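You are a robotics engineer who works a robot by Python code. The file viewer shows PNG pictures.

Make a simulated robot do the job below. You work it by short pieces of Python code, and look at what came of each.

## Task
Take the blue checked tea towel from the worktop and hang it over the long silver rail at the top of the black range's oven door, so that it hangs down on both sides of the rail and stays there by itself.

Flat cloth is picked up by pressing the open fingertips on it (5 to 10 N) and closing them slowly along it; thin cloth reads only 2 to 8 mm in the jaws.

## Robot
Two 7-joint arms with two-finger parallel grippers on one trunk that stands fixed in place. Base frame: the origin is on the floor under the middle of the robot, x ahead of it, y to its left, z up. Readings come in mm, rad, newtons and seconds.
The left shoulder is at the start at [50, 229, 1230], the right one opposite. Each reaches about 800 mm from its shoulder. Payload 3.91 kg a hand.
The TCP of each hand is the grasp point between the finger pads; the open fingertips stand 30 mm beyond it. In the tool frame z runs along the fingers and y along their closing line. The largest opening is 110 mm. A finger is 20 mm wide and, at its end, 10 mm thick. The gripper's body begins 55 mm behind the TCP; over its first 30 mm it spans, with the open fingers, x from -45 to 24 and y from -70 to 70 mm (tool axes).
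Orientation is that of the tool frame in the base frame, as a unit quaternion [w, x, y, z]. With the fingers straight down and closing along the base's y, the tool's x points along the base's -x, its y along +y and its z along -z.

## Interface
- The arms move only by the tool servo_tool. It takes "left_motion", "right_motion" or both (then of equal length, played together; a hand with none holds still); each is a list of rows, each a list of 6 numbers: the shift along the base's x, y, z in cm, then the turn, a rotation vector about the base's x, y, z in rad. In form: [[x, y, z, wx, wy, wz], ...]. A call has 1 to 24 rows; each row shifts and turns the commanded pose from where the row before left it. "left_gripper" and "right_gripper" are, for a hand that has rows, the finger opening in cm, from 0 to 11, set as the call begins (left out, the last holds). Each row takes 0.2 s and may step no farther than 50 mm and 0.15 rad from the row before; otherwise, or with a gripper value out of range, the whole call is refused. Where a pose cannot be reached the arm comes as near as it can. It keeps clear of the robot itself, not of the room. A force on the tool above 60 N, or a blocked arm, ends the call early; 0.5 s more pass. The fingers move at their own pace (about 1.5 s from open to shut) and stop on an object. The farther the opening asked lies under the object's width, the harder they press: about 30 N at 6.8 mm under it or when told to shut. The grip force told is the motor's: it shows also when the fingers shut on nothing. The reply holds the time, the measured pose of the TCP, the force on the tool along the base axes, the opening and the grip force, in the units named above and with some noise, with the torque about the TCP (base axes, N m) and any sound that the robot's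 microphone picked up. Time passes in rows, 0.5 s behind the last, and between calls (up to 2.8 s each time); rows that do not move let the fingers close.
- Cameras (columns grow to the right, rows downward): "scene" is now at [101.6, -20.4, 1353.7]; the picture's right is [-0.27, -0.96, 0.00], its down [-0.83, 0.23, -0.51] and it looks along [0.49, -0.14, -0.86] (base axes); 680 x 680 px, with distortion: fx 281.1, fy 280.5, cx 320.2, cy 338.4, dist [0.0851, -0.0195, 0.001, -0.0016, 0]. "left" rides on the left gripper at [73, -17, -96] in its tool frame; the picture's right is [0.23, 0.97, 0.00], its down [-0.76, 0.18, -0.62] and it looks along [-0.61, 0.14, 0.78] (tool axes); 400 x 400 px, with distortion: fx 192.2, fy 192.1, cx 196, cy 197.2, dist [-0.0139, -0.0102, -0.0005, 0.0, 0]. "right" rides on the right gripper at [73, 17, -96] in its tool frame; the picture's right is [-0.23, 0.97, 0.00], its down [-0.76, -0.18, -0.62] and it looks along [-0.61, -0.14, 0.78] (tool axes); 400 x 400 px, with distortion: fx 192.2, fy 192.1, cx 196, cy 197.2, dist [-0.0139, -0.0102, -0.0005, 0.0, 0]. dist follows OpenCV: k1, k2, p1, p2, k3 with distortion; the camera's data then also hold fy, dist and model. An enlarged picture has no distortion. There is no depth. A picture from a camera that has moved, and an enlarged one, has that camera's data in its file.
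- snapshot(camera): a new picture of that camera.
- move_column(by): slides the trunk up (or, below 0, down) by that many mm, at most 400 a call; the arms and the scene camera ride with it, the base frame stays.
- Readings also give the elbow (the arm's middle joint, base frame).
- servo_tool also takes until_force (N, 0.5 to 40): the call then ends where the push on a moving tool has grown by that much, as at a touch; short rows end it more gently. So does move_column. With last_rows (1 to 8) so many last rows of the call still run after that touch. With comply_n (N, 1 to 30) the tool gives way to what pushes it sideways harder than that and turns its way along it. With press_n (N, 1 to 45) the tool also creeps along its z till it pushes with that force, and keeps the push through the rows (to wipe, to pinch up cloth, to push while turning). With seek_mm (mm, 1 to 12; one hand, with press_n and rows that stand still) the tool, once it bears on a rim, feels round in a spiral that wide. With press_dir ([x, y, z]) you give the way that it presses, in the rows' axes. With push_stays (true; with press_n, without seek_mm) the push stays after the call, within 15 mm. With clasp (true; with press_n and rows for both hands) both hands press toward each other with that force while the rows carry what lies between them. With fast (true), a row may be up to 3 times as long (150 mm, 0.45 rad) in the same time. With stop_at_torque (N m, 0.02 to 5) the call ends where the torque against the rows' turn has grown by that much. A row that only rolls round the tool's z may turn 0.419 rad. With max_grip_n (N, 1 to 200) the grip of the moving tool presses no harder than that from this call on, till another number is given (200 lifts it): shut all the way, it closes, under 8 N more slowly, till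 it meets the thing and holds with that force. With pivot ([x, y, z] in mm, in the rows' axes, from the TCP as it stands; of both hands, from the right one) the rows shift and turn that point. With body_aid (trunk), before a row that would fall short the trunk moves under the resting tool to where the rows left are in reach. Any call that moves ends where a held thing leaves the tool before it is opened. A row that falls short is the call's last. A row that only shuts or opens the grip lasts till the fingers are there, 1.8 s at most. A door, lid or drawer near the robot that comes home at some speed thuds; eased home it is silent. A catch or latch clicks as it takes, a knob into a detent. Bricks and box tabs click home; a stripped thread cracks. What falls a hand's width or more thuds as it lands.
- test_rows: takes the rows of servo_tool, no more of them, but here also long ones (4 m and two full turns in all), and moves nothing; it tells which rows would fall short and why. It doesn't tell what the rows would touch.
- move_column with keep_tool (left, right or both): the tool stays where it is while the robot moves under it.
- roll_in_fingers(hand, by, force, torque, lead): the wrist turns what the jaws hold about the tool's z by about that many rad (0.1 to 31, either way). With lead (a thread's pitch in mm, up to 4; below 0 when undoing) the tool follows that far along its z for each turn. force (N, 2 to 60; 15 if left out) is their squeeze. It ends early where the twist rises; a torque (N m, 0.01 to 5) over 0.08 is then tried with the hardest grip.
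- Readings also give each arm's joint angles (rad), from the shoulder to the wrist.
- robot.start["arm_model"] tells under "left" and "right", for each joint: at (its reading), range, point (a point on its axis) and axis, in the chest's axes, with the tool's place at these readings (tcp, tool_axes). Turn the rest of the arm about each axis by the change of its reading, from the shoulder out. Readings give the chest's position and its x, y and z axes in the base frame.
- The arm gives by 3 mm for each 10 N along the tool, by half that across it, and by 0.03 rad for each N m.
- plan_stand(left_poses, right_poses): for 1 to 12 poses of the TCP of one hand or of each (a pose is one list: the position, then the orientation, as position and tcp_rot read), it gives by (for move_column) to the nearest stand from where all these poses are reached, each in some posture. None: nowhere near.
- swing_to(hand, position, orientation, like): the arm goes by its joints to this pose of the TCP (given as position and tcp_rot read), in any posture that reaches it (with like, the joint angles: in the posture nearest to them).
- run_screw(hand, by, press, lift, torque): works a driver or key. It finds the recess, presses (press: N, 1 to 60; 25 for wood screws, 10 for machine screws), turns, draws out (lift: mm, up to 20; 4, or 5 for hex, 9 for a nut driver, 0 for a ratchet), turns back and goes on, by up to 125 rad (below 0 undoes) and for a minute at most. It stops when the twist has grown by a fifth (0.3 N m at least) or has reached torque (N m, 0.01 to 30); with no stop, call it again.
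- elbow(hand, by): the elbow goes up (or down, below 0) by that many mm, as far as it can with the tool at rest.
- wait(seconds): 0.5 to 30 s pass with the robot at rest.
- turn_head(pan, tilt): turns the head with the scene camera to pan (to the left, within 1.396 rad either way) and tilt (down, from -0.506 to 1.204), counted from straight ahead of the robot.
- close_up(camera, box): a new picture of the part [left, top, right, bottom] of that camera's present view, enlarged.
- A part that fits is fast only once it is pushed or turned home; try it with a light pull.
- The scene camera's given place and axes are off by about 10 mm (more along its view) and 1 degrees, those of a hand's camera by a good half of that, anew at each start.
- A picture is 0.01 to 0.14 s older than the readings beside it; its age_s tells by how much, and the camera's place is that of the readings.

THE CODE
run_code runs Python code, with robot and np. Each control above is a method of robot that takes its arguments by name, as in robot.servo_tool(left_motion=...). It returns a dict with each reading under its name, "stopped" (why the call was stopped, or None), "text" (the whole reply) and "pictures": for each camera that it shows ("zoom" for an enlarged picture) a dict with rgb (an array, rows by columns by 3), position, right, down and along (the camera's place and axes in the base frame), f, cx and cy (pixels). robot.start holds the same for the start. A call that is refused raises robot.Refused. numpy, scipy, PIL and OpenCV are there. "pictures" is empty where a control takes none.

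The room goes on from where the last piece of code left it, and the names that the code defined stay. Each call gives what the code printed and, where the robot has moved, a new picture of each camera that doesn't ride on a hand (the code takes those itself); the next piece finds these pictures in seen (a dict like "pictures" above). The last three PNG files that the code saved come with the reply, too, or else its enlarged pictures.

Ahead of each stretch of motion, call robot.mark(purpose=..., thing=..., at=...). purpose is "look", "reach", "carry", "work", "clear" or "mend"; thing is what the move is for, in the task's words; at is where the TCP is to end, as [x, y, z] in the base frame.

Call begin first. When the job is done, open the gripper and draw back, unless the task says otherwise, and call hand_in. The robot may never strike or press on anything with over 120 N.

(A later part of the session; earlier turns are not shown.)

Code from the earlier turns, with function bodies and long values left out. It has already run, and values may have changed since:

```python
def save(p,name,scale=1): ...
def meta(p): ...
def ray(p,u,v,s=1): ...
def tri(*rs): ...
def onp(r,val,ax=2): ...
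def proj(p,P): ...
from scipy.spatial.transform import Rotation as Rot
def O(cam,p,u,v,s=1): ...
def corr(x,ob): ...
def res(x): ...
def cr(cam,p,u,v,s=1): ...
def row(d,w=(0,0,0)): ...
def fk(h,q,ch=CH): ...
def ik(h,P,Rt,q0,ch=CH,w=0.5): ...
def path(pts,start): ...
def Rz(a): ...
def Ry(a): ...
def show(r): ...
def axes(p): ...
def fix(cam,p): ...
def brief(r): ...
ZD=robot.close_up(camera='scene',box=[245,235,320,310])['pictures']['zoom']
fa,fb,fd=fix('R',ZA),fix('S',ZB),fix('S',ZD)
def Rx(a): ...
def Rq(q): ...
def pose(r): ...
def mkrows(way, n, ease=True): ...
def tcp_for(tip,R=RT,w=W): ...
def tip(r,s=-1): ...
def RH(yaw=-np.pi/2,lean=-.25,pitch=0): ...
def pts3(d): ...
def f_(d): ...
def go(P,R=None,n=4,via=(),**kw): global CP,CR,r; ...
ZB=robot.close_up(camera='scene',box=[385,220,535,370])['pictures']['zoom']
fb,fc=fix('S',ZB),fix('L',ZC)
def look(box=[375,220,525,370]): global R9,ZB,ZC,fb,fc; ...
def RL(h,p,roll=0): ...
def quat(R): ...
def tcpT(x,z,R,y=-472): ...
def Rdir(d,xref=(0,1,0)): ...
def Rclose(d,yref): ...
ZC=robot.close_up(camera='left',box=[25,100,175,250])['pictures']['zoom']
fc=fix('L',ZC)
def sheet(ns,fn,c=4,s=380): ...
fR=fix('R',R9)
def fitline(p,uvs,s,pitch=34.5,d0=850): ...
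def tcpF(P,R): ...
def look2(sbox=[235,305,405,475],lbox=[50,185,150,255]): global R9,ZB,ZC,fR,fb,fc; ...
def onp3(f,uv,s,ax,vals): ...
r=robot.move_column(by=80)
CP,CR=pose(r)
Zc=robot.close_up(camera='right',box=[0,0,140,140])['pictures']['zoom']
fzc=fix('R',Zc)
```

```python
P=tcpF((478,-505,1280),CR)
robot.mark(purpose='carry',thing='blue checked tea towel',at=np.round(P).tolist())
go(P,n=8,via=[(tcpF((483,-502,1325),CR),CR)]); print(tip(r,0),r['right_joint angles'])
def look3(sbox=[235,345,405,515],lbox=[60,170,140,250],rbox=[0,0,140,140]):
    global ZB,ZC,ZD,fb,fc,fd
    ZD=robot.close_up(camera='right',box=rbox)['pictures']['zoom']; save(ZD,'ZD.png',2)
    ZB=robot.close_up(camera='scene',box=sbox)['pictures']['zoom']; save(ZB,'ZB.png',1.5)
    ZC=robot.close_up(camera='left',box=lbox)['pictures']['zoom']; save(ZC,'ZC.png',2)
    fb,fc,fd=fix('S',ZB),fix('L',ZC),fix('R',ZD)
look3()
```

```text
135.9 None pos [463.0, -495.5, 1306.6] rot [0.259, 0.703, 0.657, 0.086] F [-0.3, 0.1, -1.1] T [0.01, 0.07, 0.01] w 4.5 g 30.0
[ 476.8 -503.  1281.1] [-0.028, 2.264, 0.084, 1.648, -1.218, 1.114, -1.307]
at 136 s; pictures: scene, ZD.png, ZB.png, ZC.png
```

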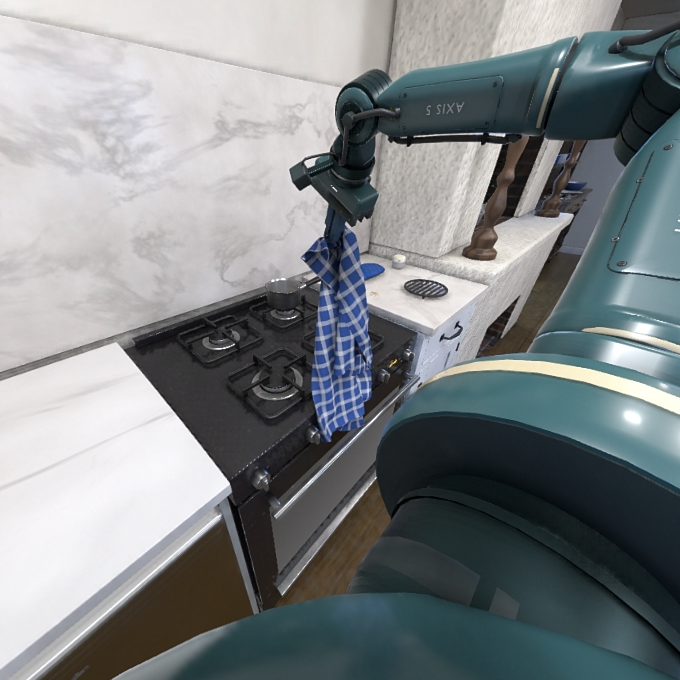

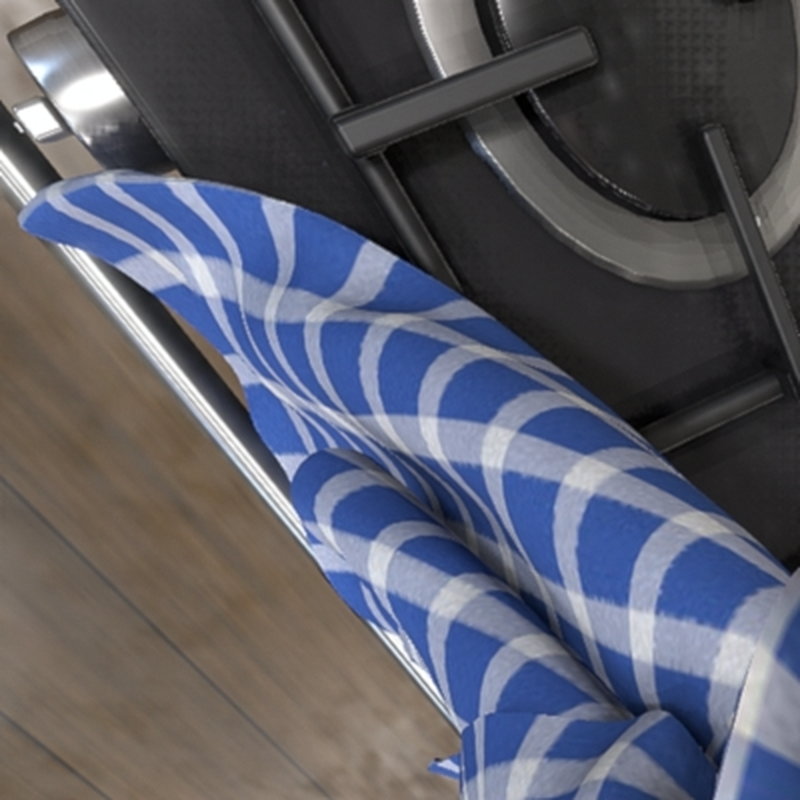

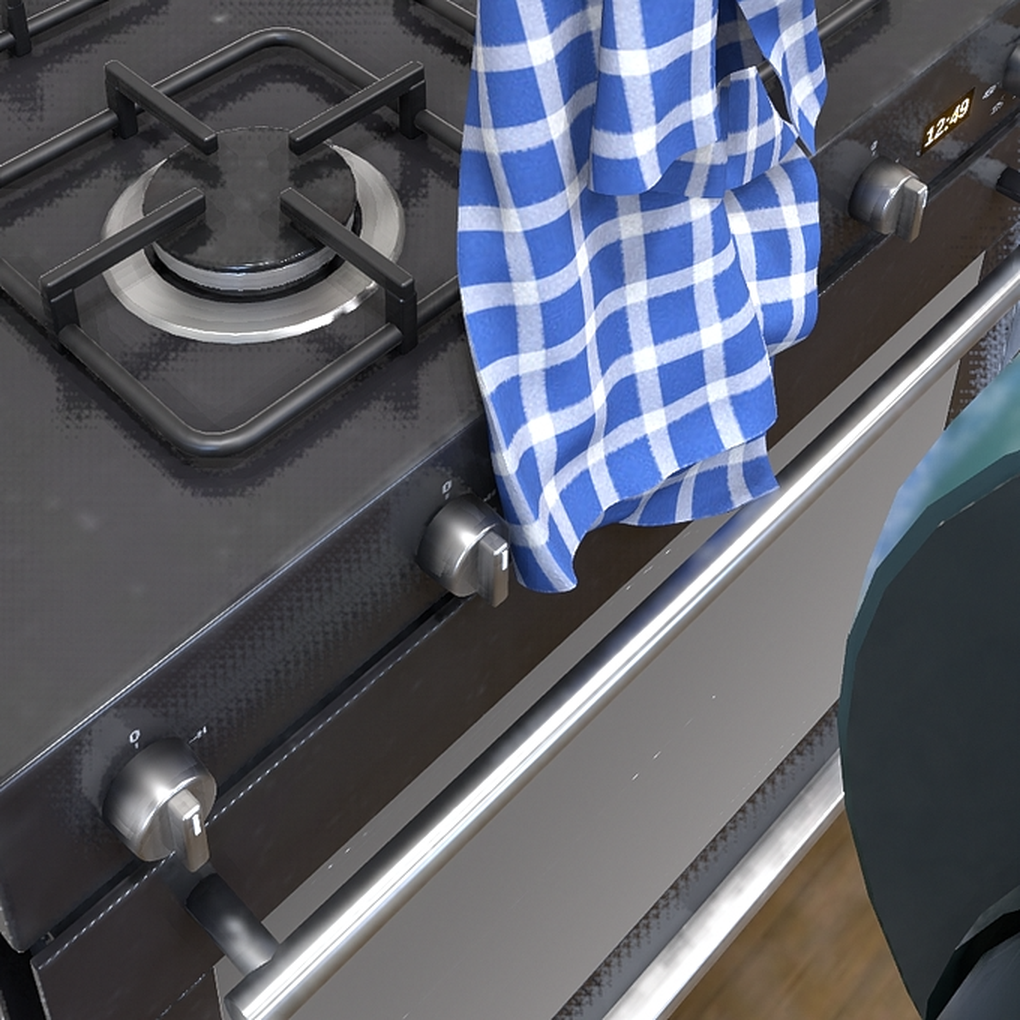

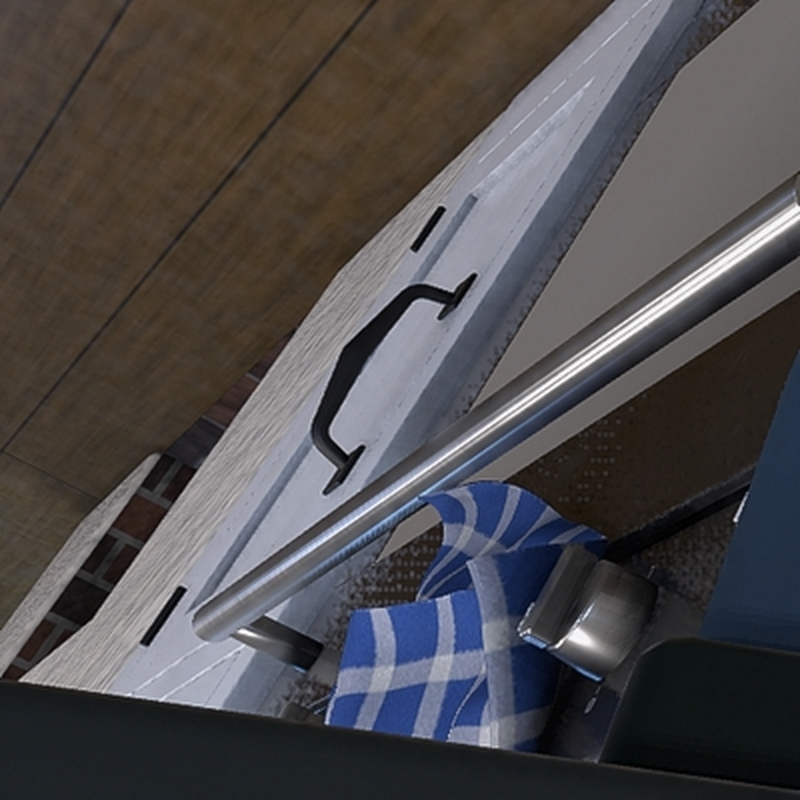

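```python
print('far corner',tri(ray(fb,779,487,1.5),ray(fc,420,497,2)))
print('rear bottom',tri(ray(fb,680,523,1.5),ray(fc,495,482,2)))
print('flap corner',tri(ray(fb,772,428,1.5),ray(fc,357,610,2)))
print('fold',tri(ray(fb,555,592,1.5),ray(fc,480,557,2)),tri(ray(fb,565,590,1.5),ray(fd,22,225,2)))
Za=robot.close_up(camera='scene',box=[320,340,400,445])['pictures']['zoom']; save(Za,'Za.png',1.6)
Zb=robot.close_up(camera='left',box=[85,205,130,250])['pictures']['zoom']; save(Zb,'Zb.png',2.4)
```

```text
far corner (array([ 362.9, -556.7,  754.5]), [0.5, 0.5])
rear bottom (array([ 379.2, -503.5,  756.8]), [3.2, 3.2])
flap corner (array([ 362.1, -539.1,  813.9]), [1.0, 1.0])
fold (array([ 365. , -394.9,  828.4]), [1.4, 1.4]) (array([ 365.4, -401. ,  825.1]), [0.6, 0.6])
at 136 s; pictures: Za.png, Zb.png
```

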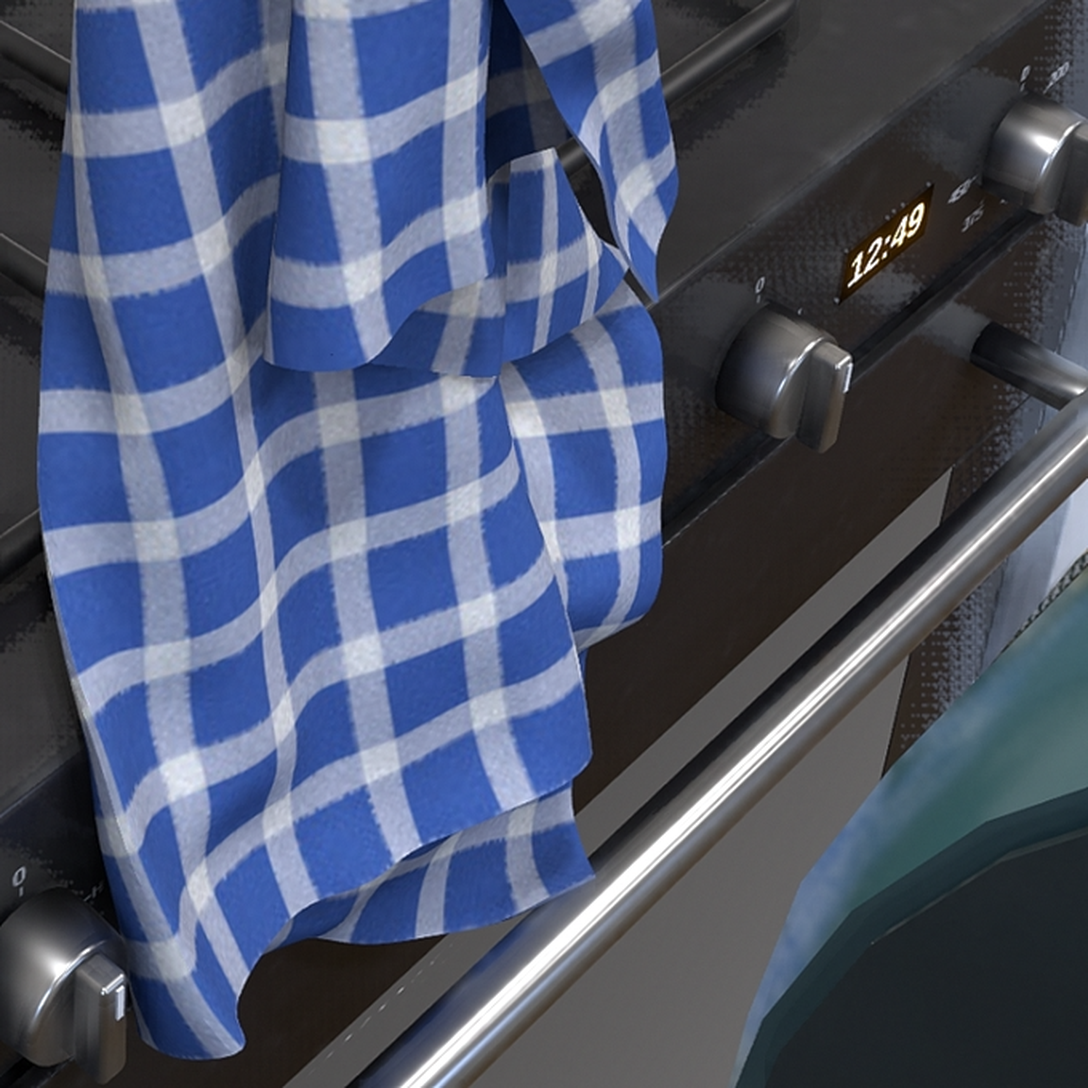

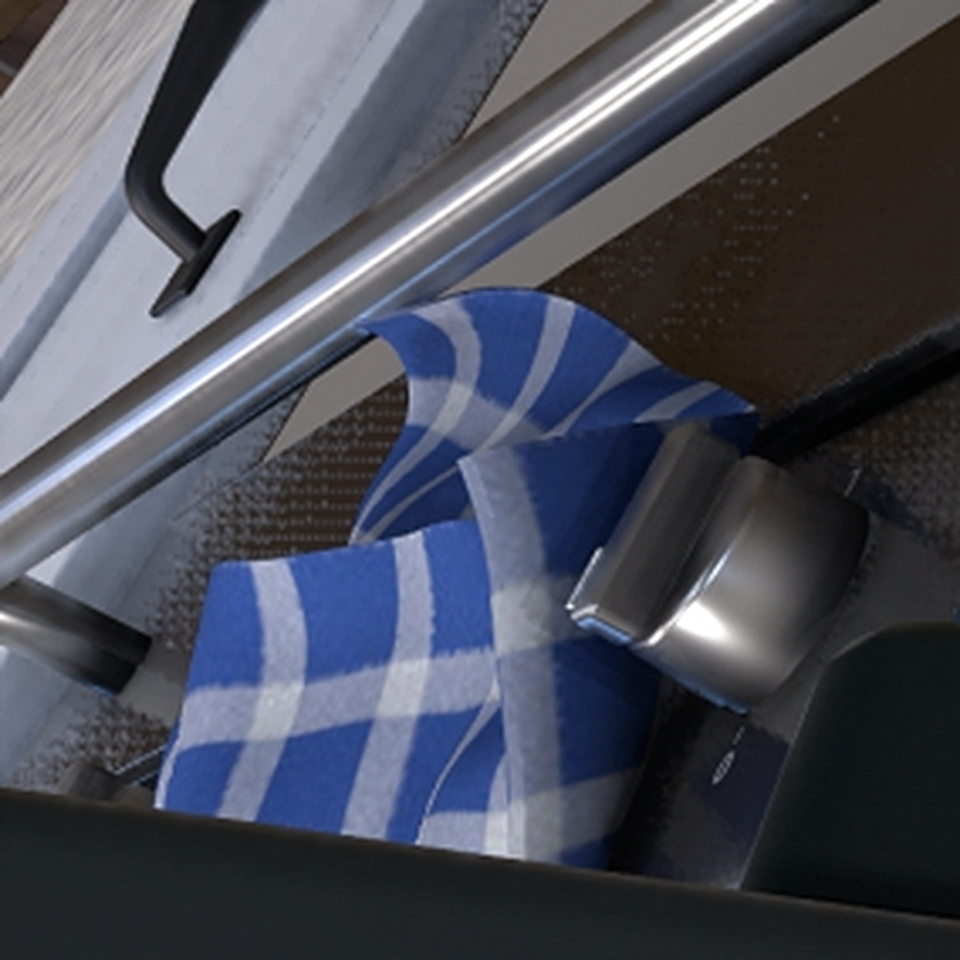

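```python
R0=CR.copy()
def rollR(R,a): return R@Rz(a)
Pa=tcpF((440,-495,1345),R0); Pb=tcpF((340,-480,1352),R0); Pc=tcpF((290,-475,1352),R0)
way=[(CP,CR),(Pa,R0),(Pb,rollR(R0,.35)),(Pc,rollR(R0,1.5))]
rows1=mkrows(way,18)
rows2=mkrows([(Pc,rollR(R0,1.5)),(Pc,rollR(R0,3.1))],13)
print(robot.test_rows(right_motion=rows1)['text'])
print(robot.test_rows(right_motion=[row(Pc-CP,Rot.from_matrix(rollR(R0,1.5)@R0.T).as_rotvec()),row([0,0,0],R0[:,2]*1.6)])['text'])
```

```text
every row is in reach
every row is in reach
at 136 s; pictures: scene
```

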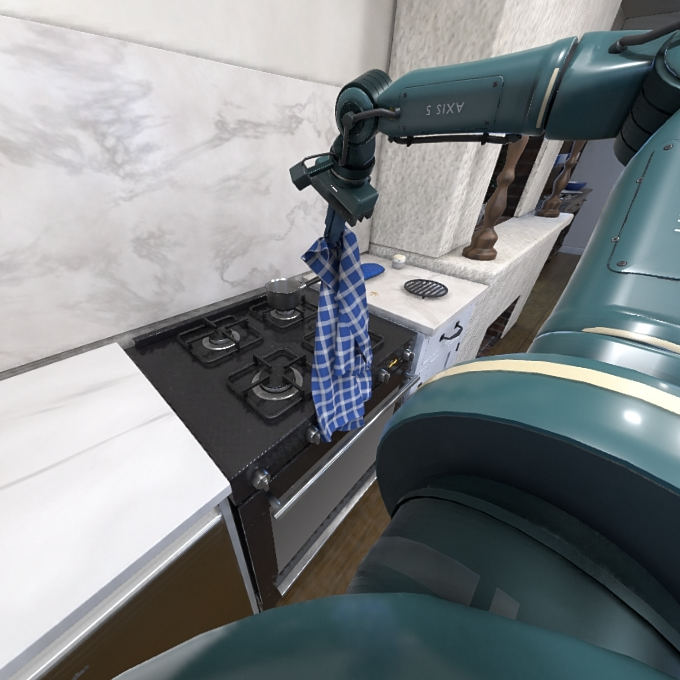

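```python
robot.mark(purpose='mend',thing='blue checked tea towel',at=np.round(Pc).tolist())
go(Pc,rollR(R0,1.5),n=18,via=[(Pa,R0),(Pb,rollR(R0,.35))])
if not r['stopped']:
    go(Pc,rollR(R0,3.1),n=13)
print(tip(r,0),r['right_joint angles'])
R9=robot.snapshot(camera='right')['pictures']['right']; save(R9,'R9.png',2); fR=fix('R',R9)
ZB=robot.close_up(camera='scene',box=[280,200,550,470])['pictures']['zoom']; save(ZB,'ZB.png',1.6); fb=fix('S',ZB)
ZC=robot.close_up(camera='left',box=[40,170,130,260])['pictures']['zoom']; save(ZC,'ZC.png',2); fc=fix('L',ZC)
```

```text
140.4 None pos [276.4, -465.7, 1378.8] rot [0.132, 0.961, 0.004, 0.241] F [-0.4, 0.0, -0.2] T [0.0, -0.02, 0.06] w 4.5 g 29.1
143.3 None pos [274.7, -467.0, 1377.2] rot [0.079, -0.671, 0.69, -0.259] F [0.8, -0.7, -0.1] T [-0.01, 0.02, 0.08] w 4.0 g 30.0
[ 288.4 -474.5 1351.6] [0.798, 2.299, -0.183, 1.997, -1.114, 1.515, 1.756]
at 144 s; pictures: scene, R9.png, ZB.png, ZC.png
```

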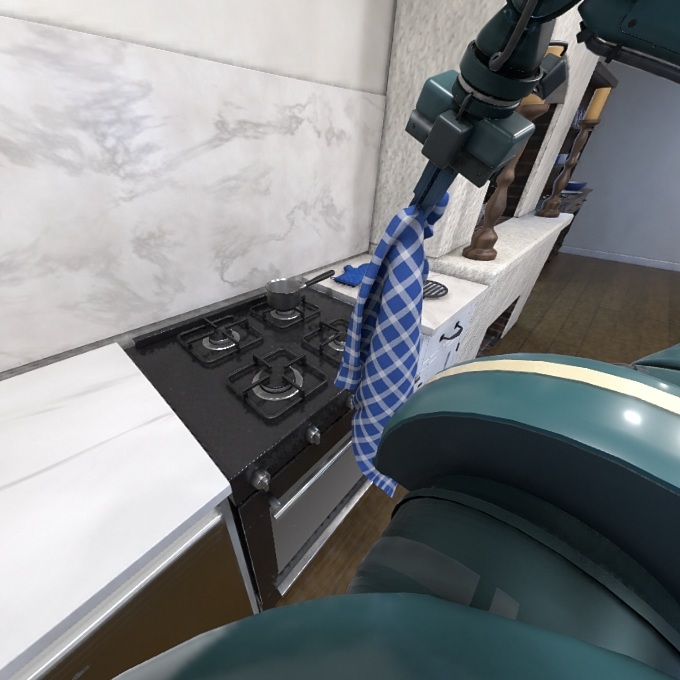

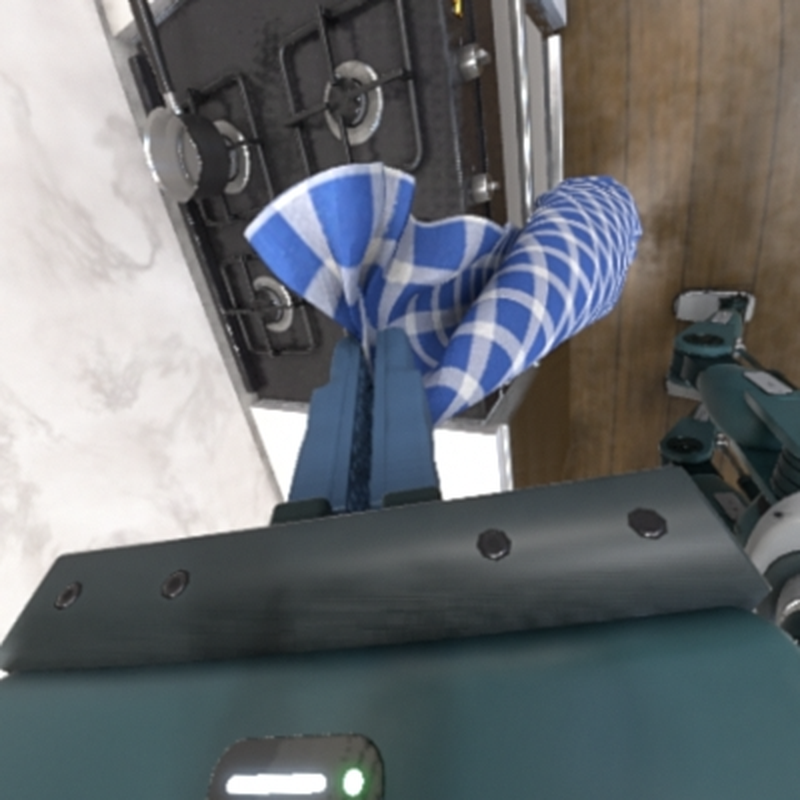

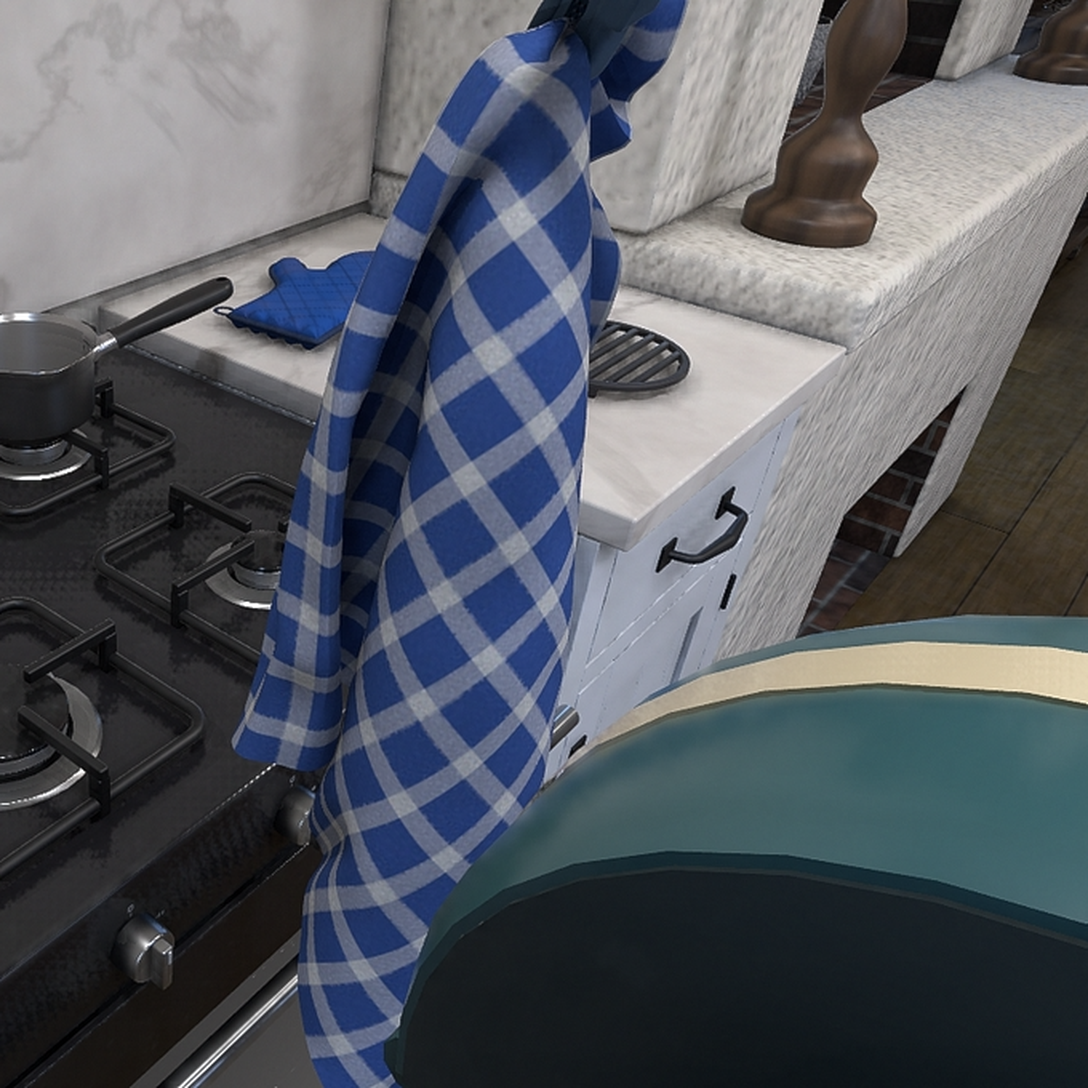

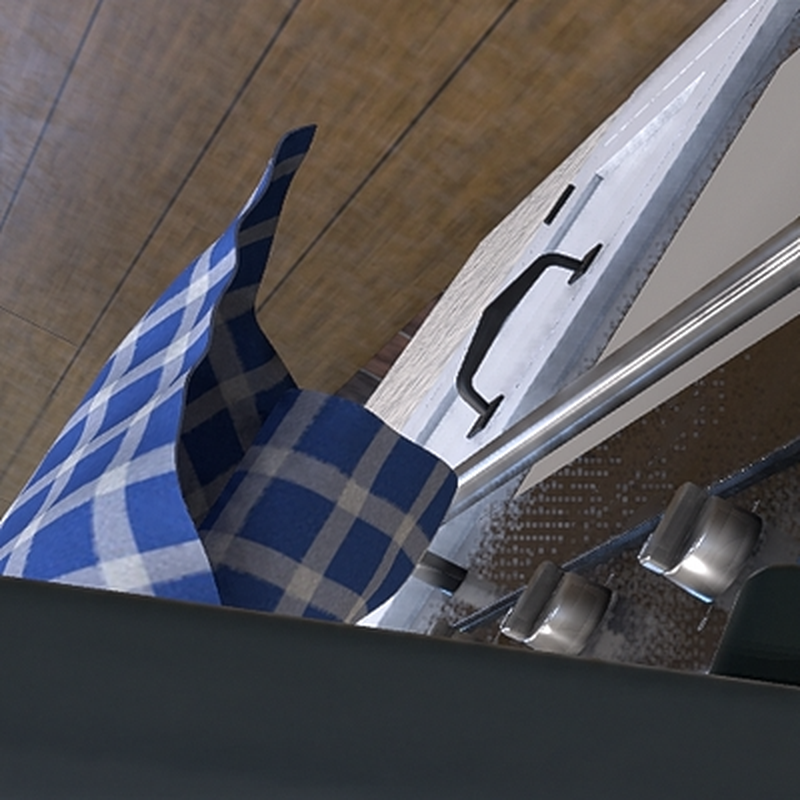

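```python
Za=robot.close_up(camera='scene',box=[335,420,425,510])['pictures']['zoom']; save(Za,'Za.png',1.4); fza=fix('S',Za)
Zb=robot.close_up(camera='scene',box=[385,165,475,255])['pictures']['zoom']; save(Zb,'Zb.png',1.4)
Zc=robot.close_up(camera='right',box=[115,70,335,260])['pictures']['zoom']; save(Zc,'Zc.png',2.4)
S9=robot.snapshot(camera='scene')['pictures']['scene']; fS=fix('S',S9)
print(tri(ray(fS,391,497),ray(fc,315,125,2)))
```

```text
(array([ 203. , -445.8,  733.5]), [0.4, 0.4])
at 145 s; pictures: Za.png, Zb.png, Zc.png
```

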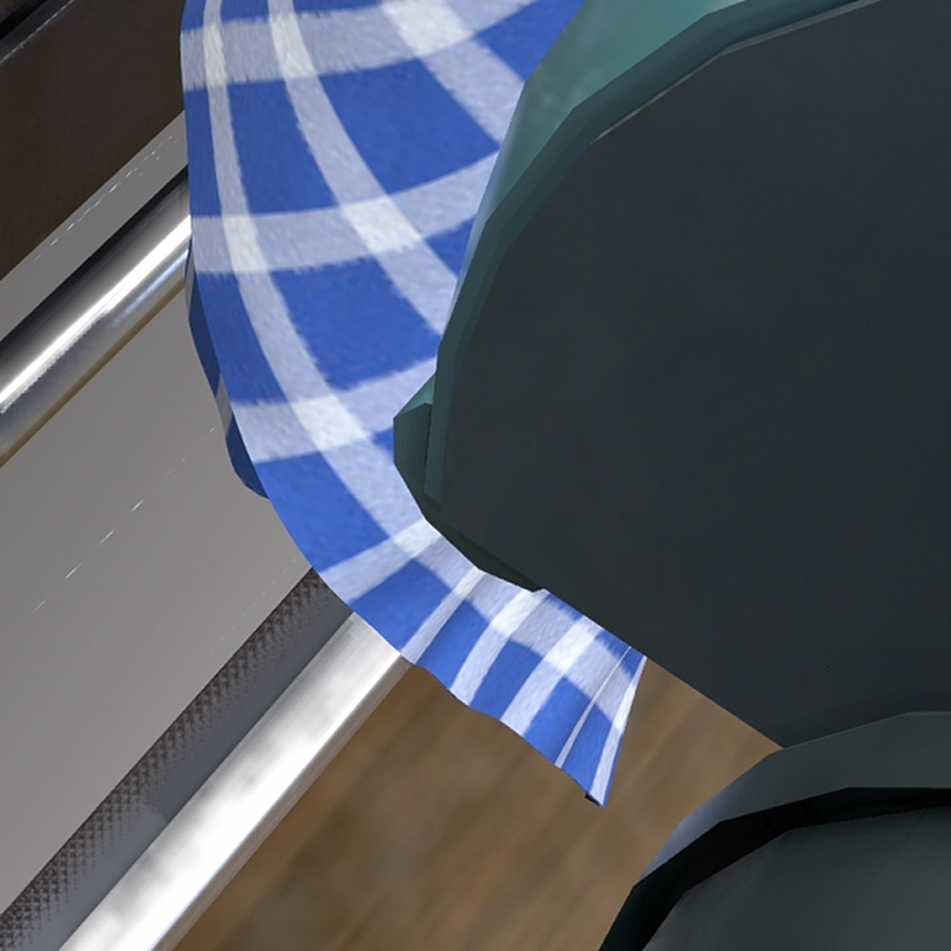

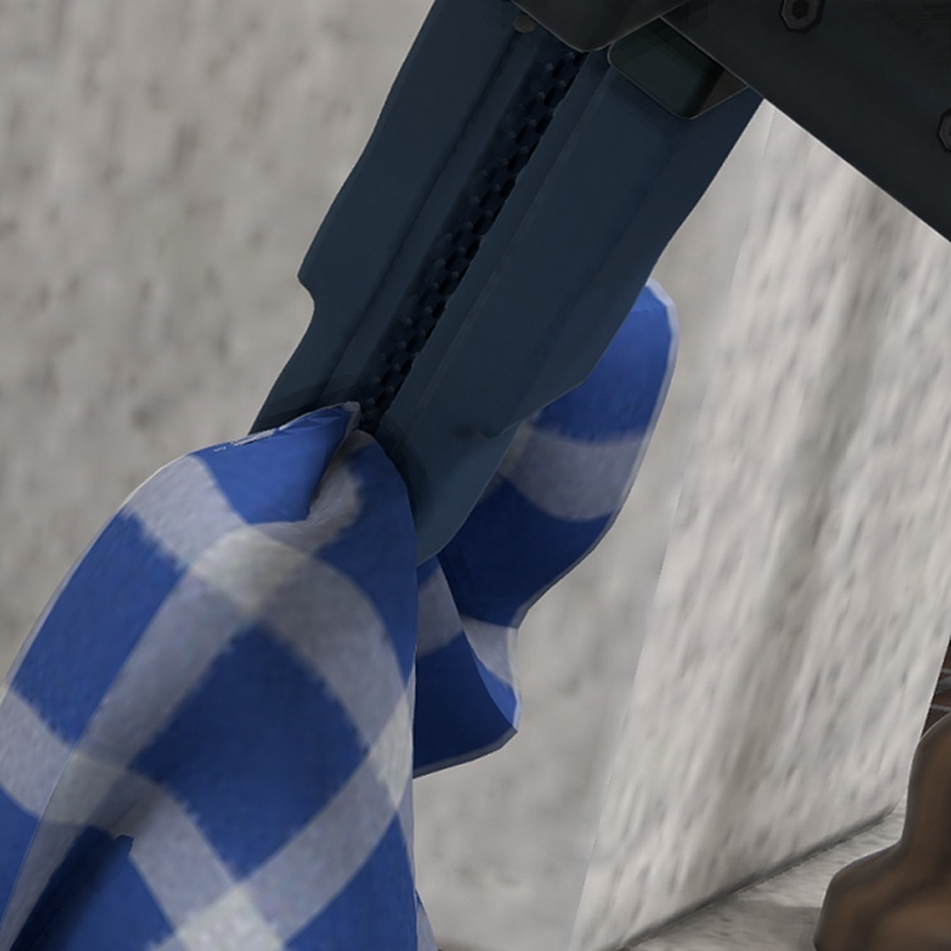

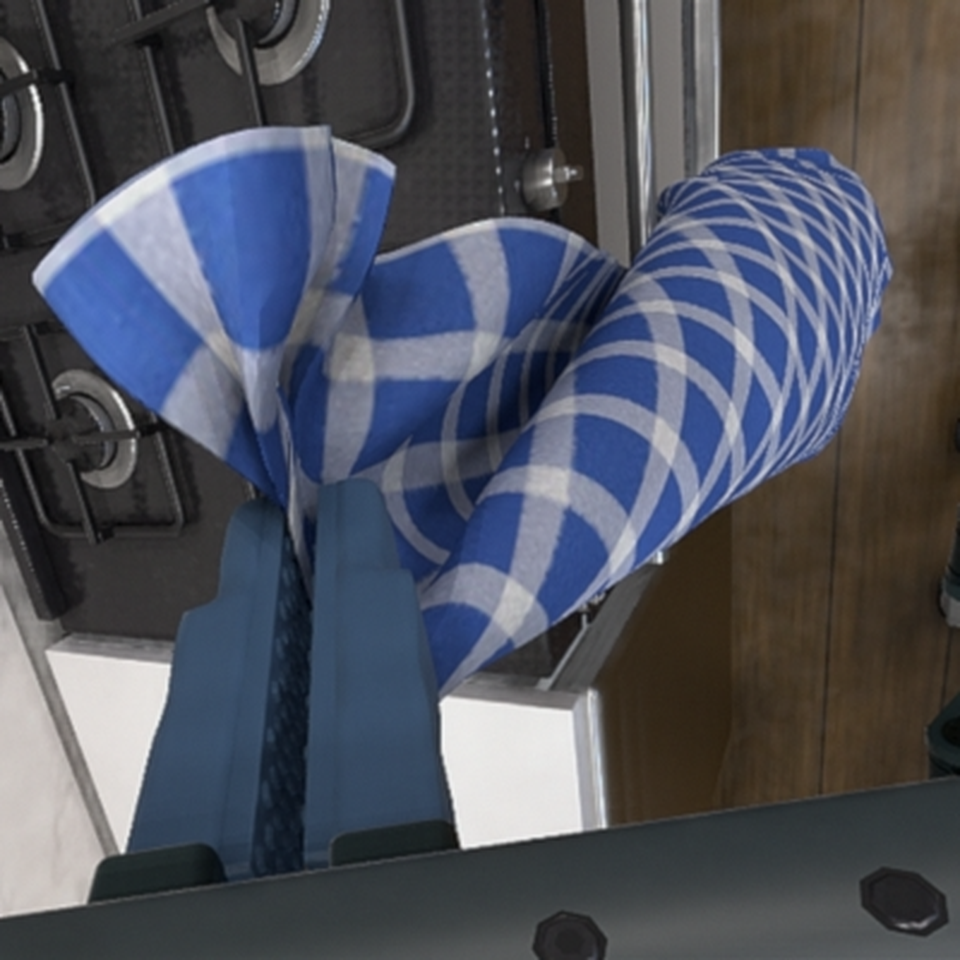

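```python
P=tcpF((585,-488,1368),CR)
rows=mkrows([(CP,CR),(P,CR)],16)
t=robot.test_rows(right_motion=rows)['text']; print(t)
if t.startswith('every'):
    robot.mark(purpose='carry',thing='blue checked tea towel',at=np.round(P).tolist())
    go(P,n=16); print(tip(r,0),r['right_joint angles'])
    look3(sbox=[235,320,415,500],rbox=[200,40,400,240])
```

```text
every row is in reach
148.9 None pos [571.4, -481.6, 1394.3] rot [0.079, -0.671, 0.689, -0.262] F [-0.3, -0.5, 0.4] T [-0.05, 0.02, 0.03] w 4.0 g 30.2
[ 585.2 -489.3 1368.8] [-0.567, 2.468, 0.599, 0.942, -1.129, 1.351, 1.578]
at 150 s; pictures: scene, ZD.png, ZB.png, ZC.png
```

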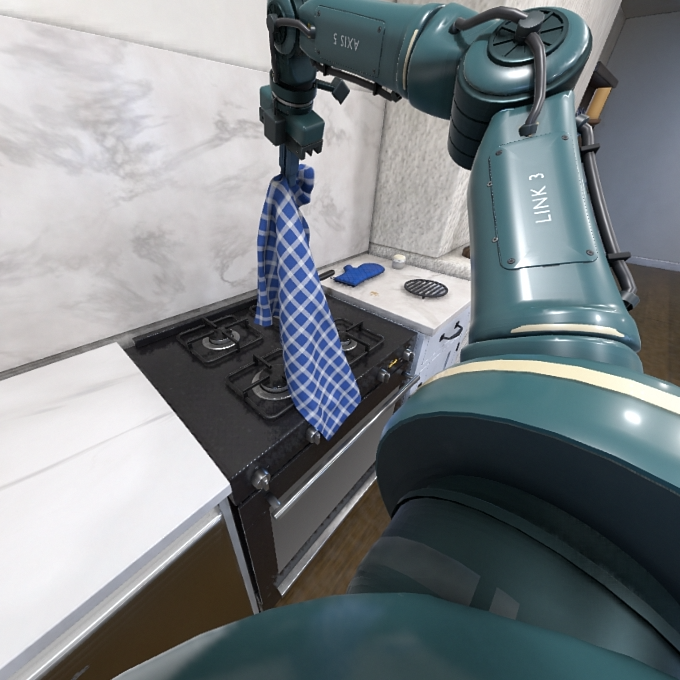

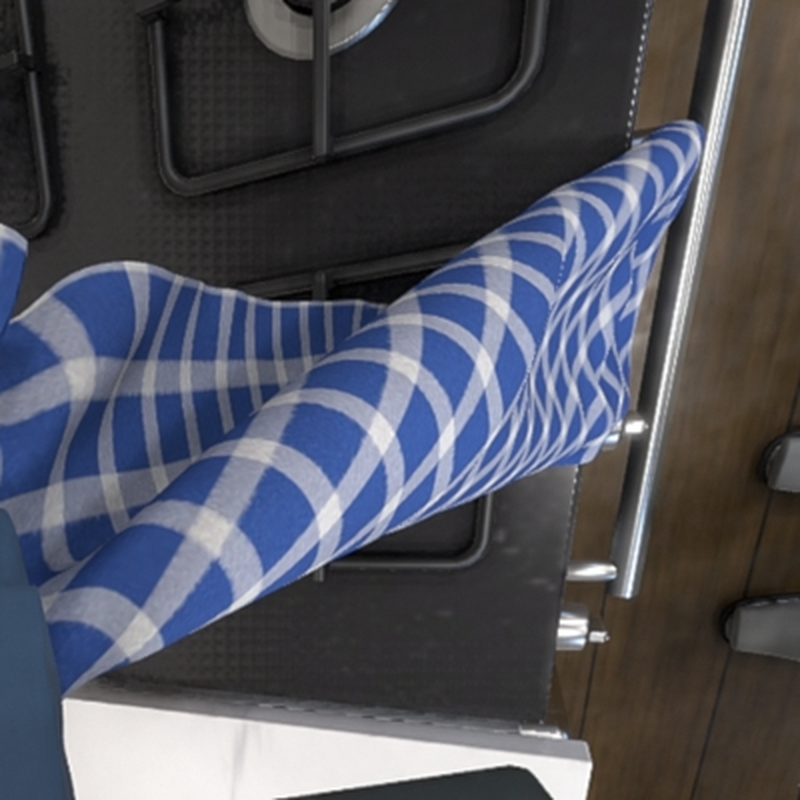

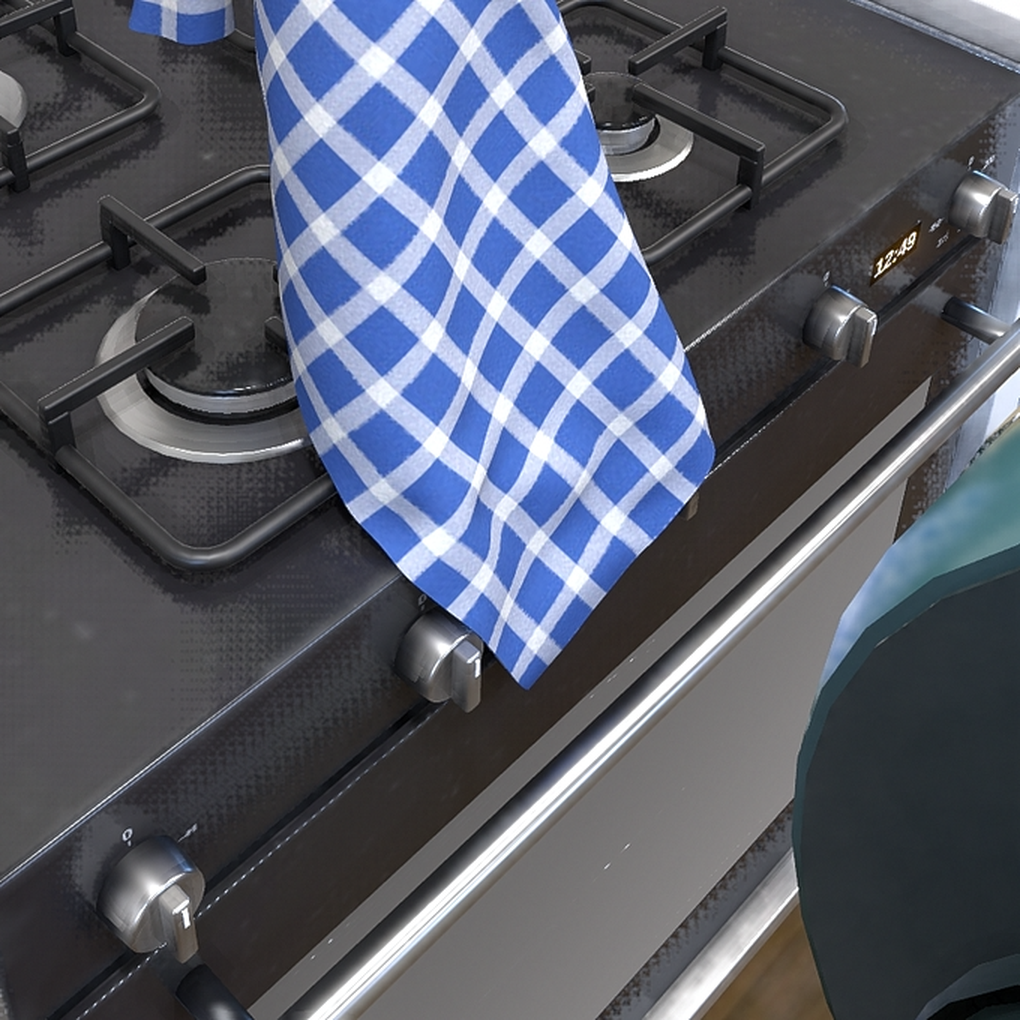

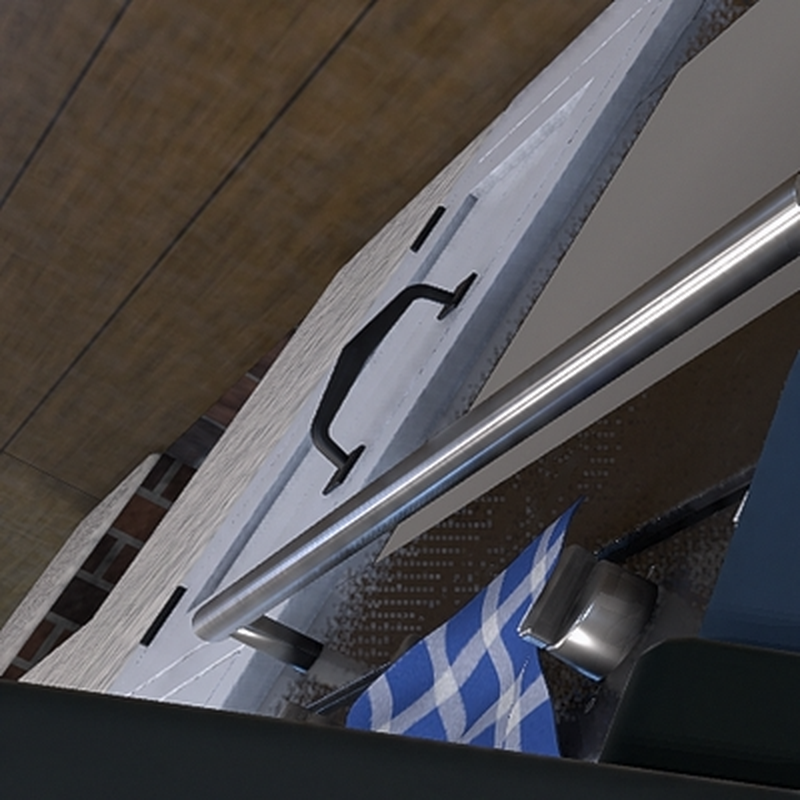

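```python
print('corner',tri(ray(fb,528,689,1.5),ray(fc,583,497,2)))
print('shoulder',tri(ray(fb,712,470,1.5),ray(fd,703,130,2)),tri(ray(fb,712,470,1.5),ray(fc,347,715,2)))
print('left',tri(ray(fb,355,520,1.5),ray(fd,565,463,2)))
R9=robot.snapshot(camera='right')['pictures']['right']; save(R9,'R9.png',2); fR=fix('R',R9)
Za=robot.close_up(camera='scene',box=[220,160,380,380])['pictures']['zoom']; save(Za,'Za.png',1.6); fza=fix('S',Za)
```

```text
corner (array([ 392.6, -428.6,  775.8]), [0.4, 0.4])
shoulder (array([ 387.9, -557. ,  831.2]), [0.1, 0.1]) (array([ 380. , -542.1,  850.2]), [1.4, 1.4])
left (array([ 442.8, -376.1,  896.1]), [6.4, 6.4])
at 153 s; pictures: R9.png, Za.png
```

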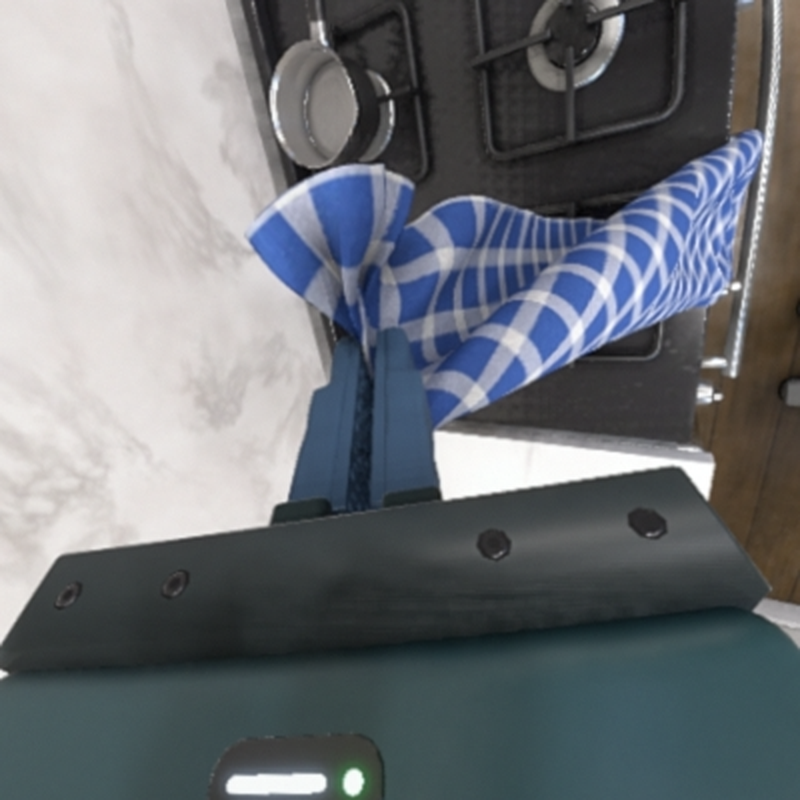

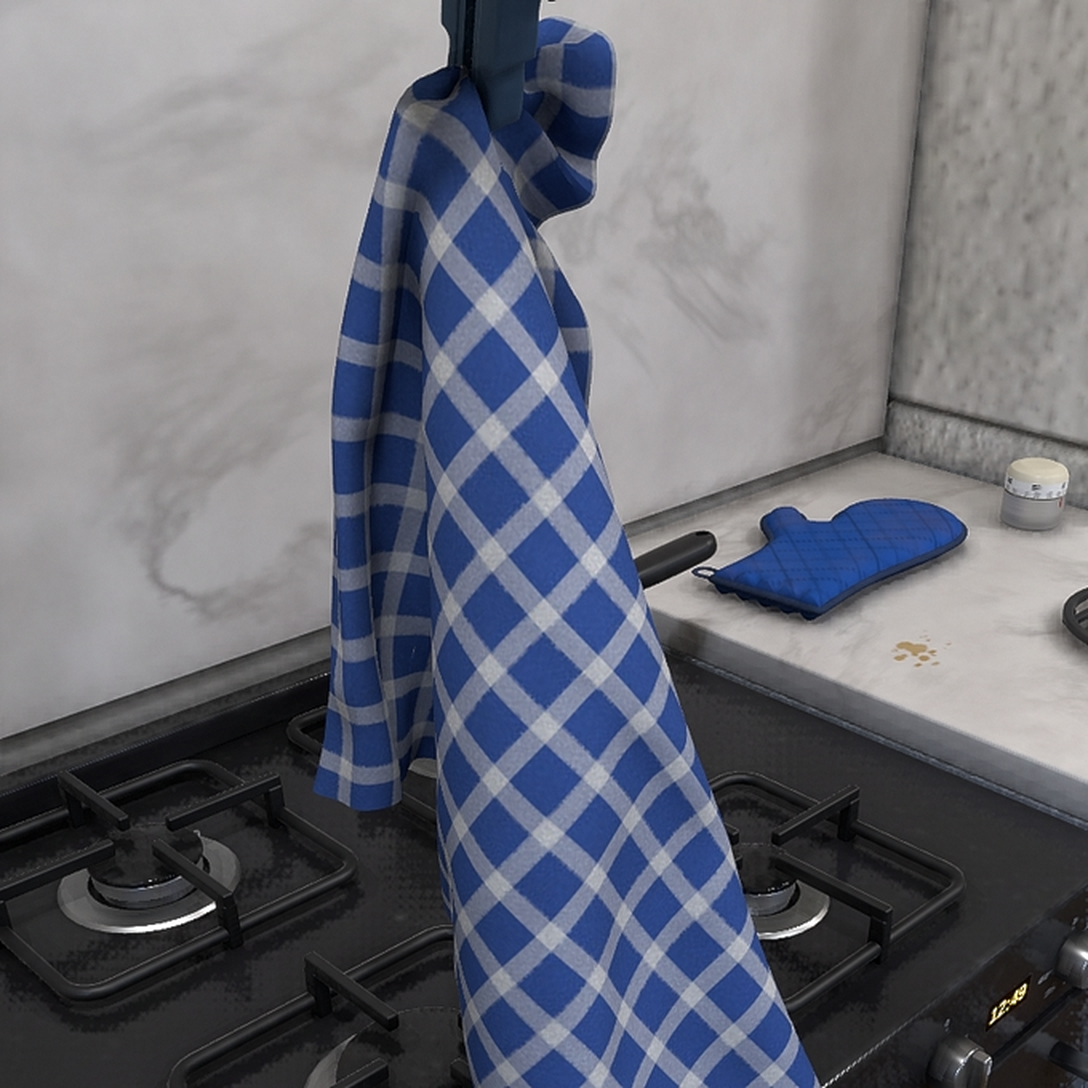

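```python
P=tcpF((492,-486,1296),CR)
via=[(tcpF((535,-487,1340),CR),CR)]
robot.mark(purpose='work',thing='blue checked tea towel',at=np.round(P).tolist())
go(P,n=12,via=via); print(tip(r,0),r['right_joint angles'])
look3(sbox=[235,320,415,500],rbox=[160,20,400,260])
```

```text
155.2 None pos [475.9, -477.7, 1324.8] rot [0.079, -0.671, 0.689, -0.263] F [-0.4, -0.9, -0.2] T [-0.03, 0.03, 0.06] w 4.0 g 30.0
[ 489.7 -485.4 1299.3] [-0.171, 2.154, 0.393, 1.604, -1.365, 1.302, 1.864]
at 157 s; pictures: scene, ZD.png, ZB.png, ZC.png
```

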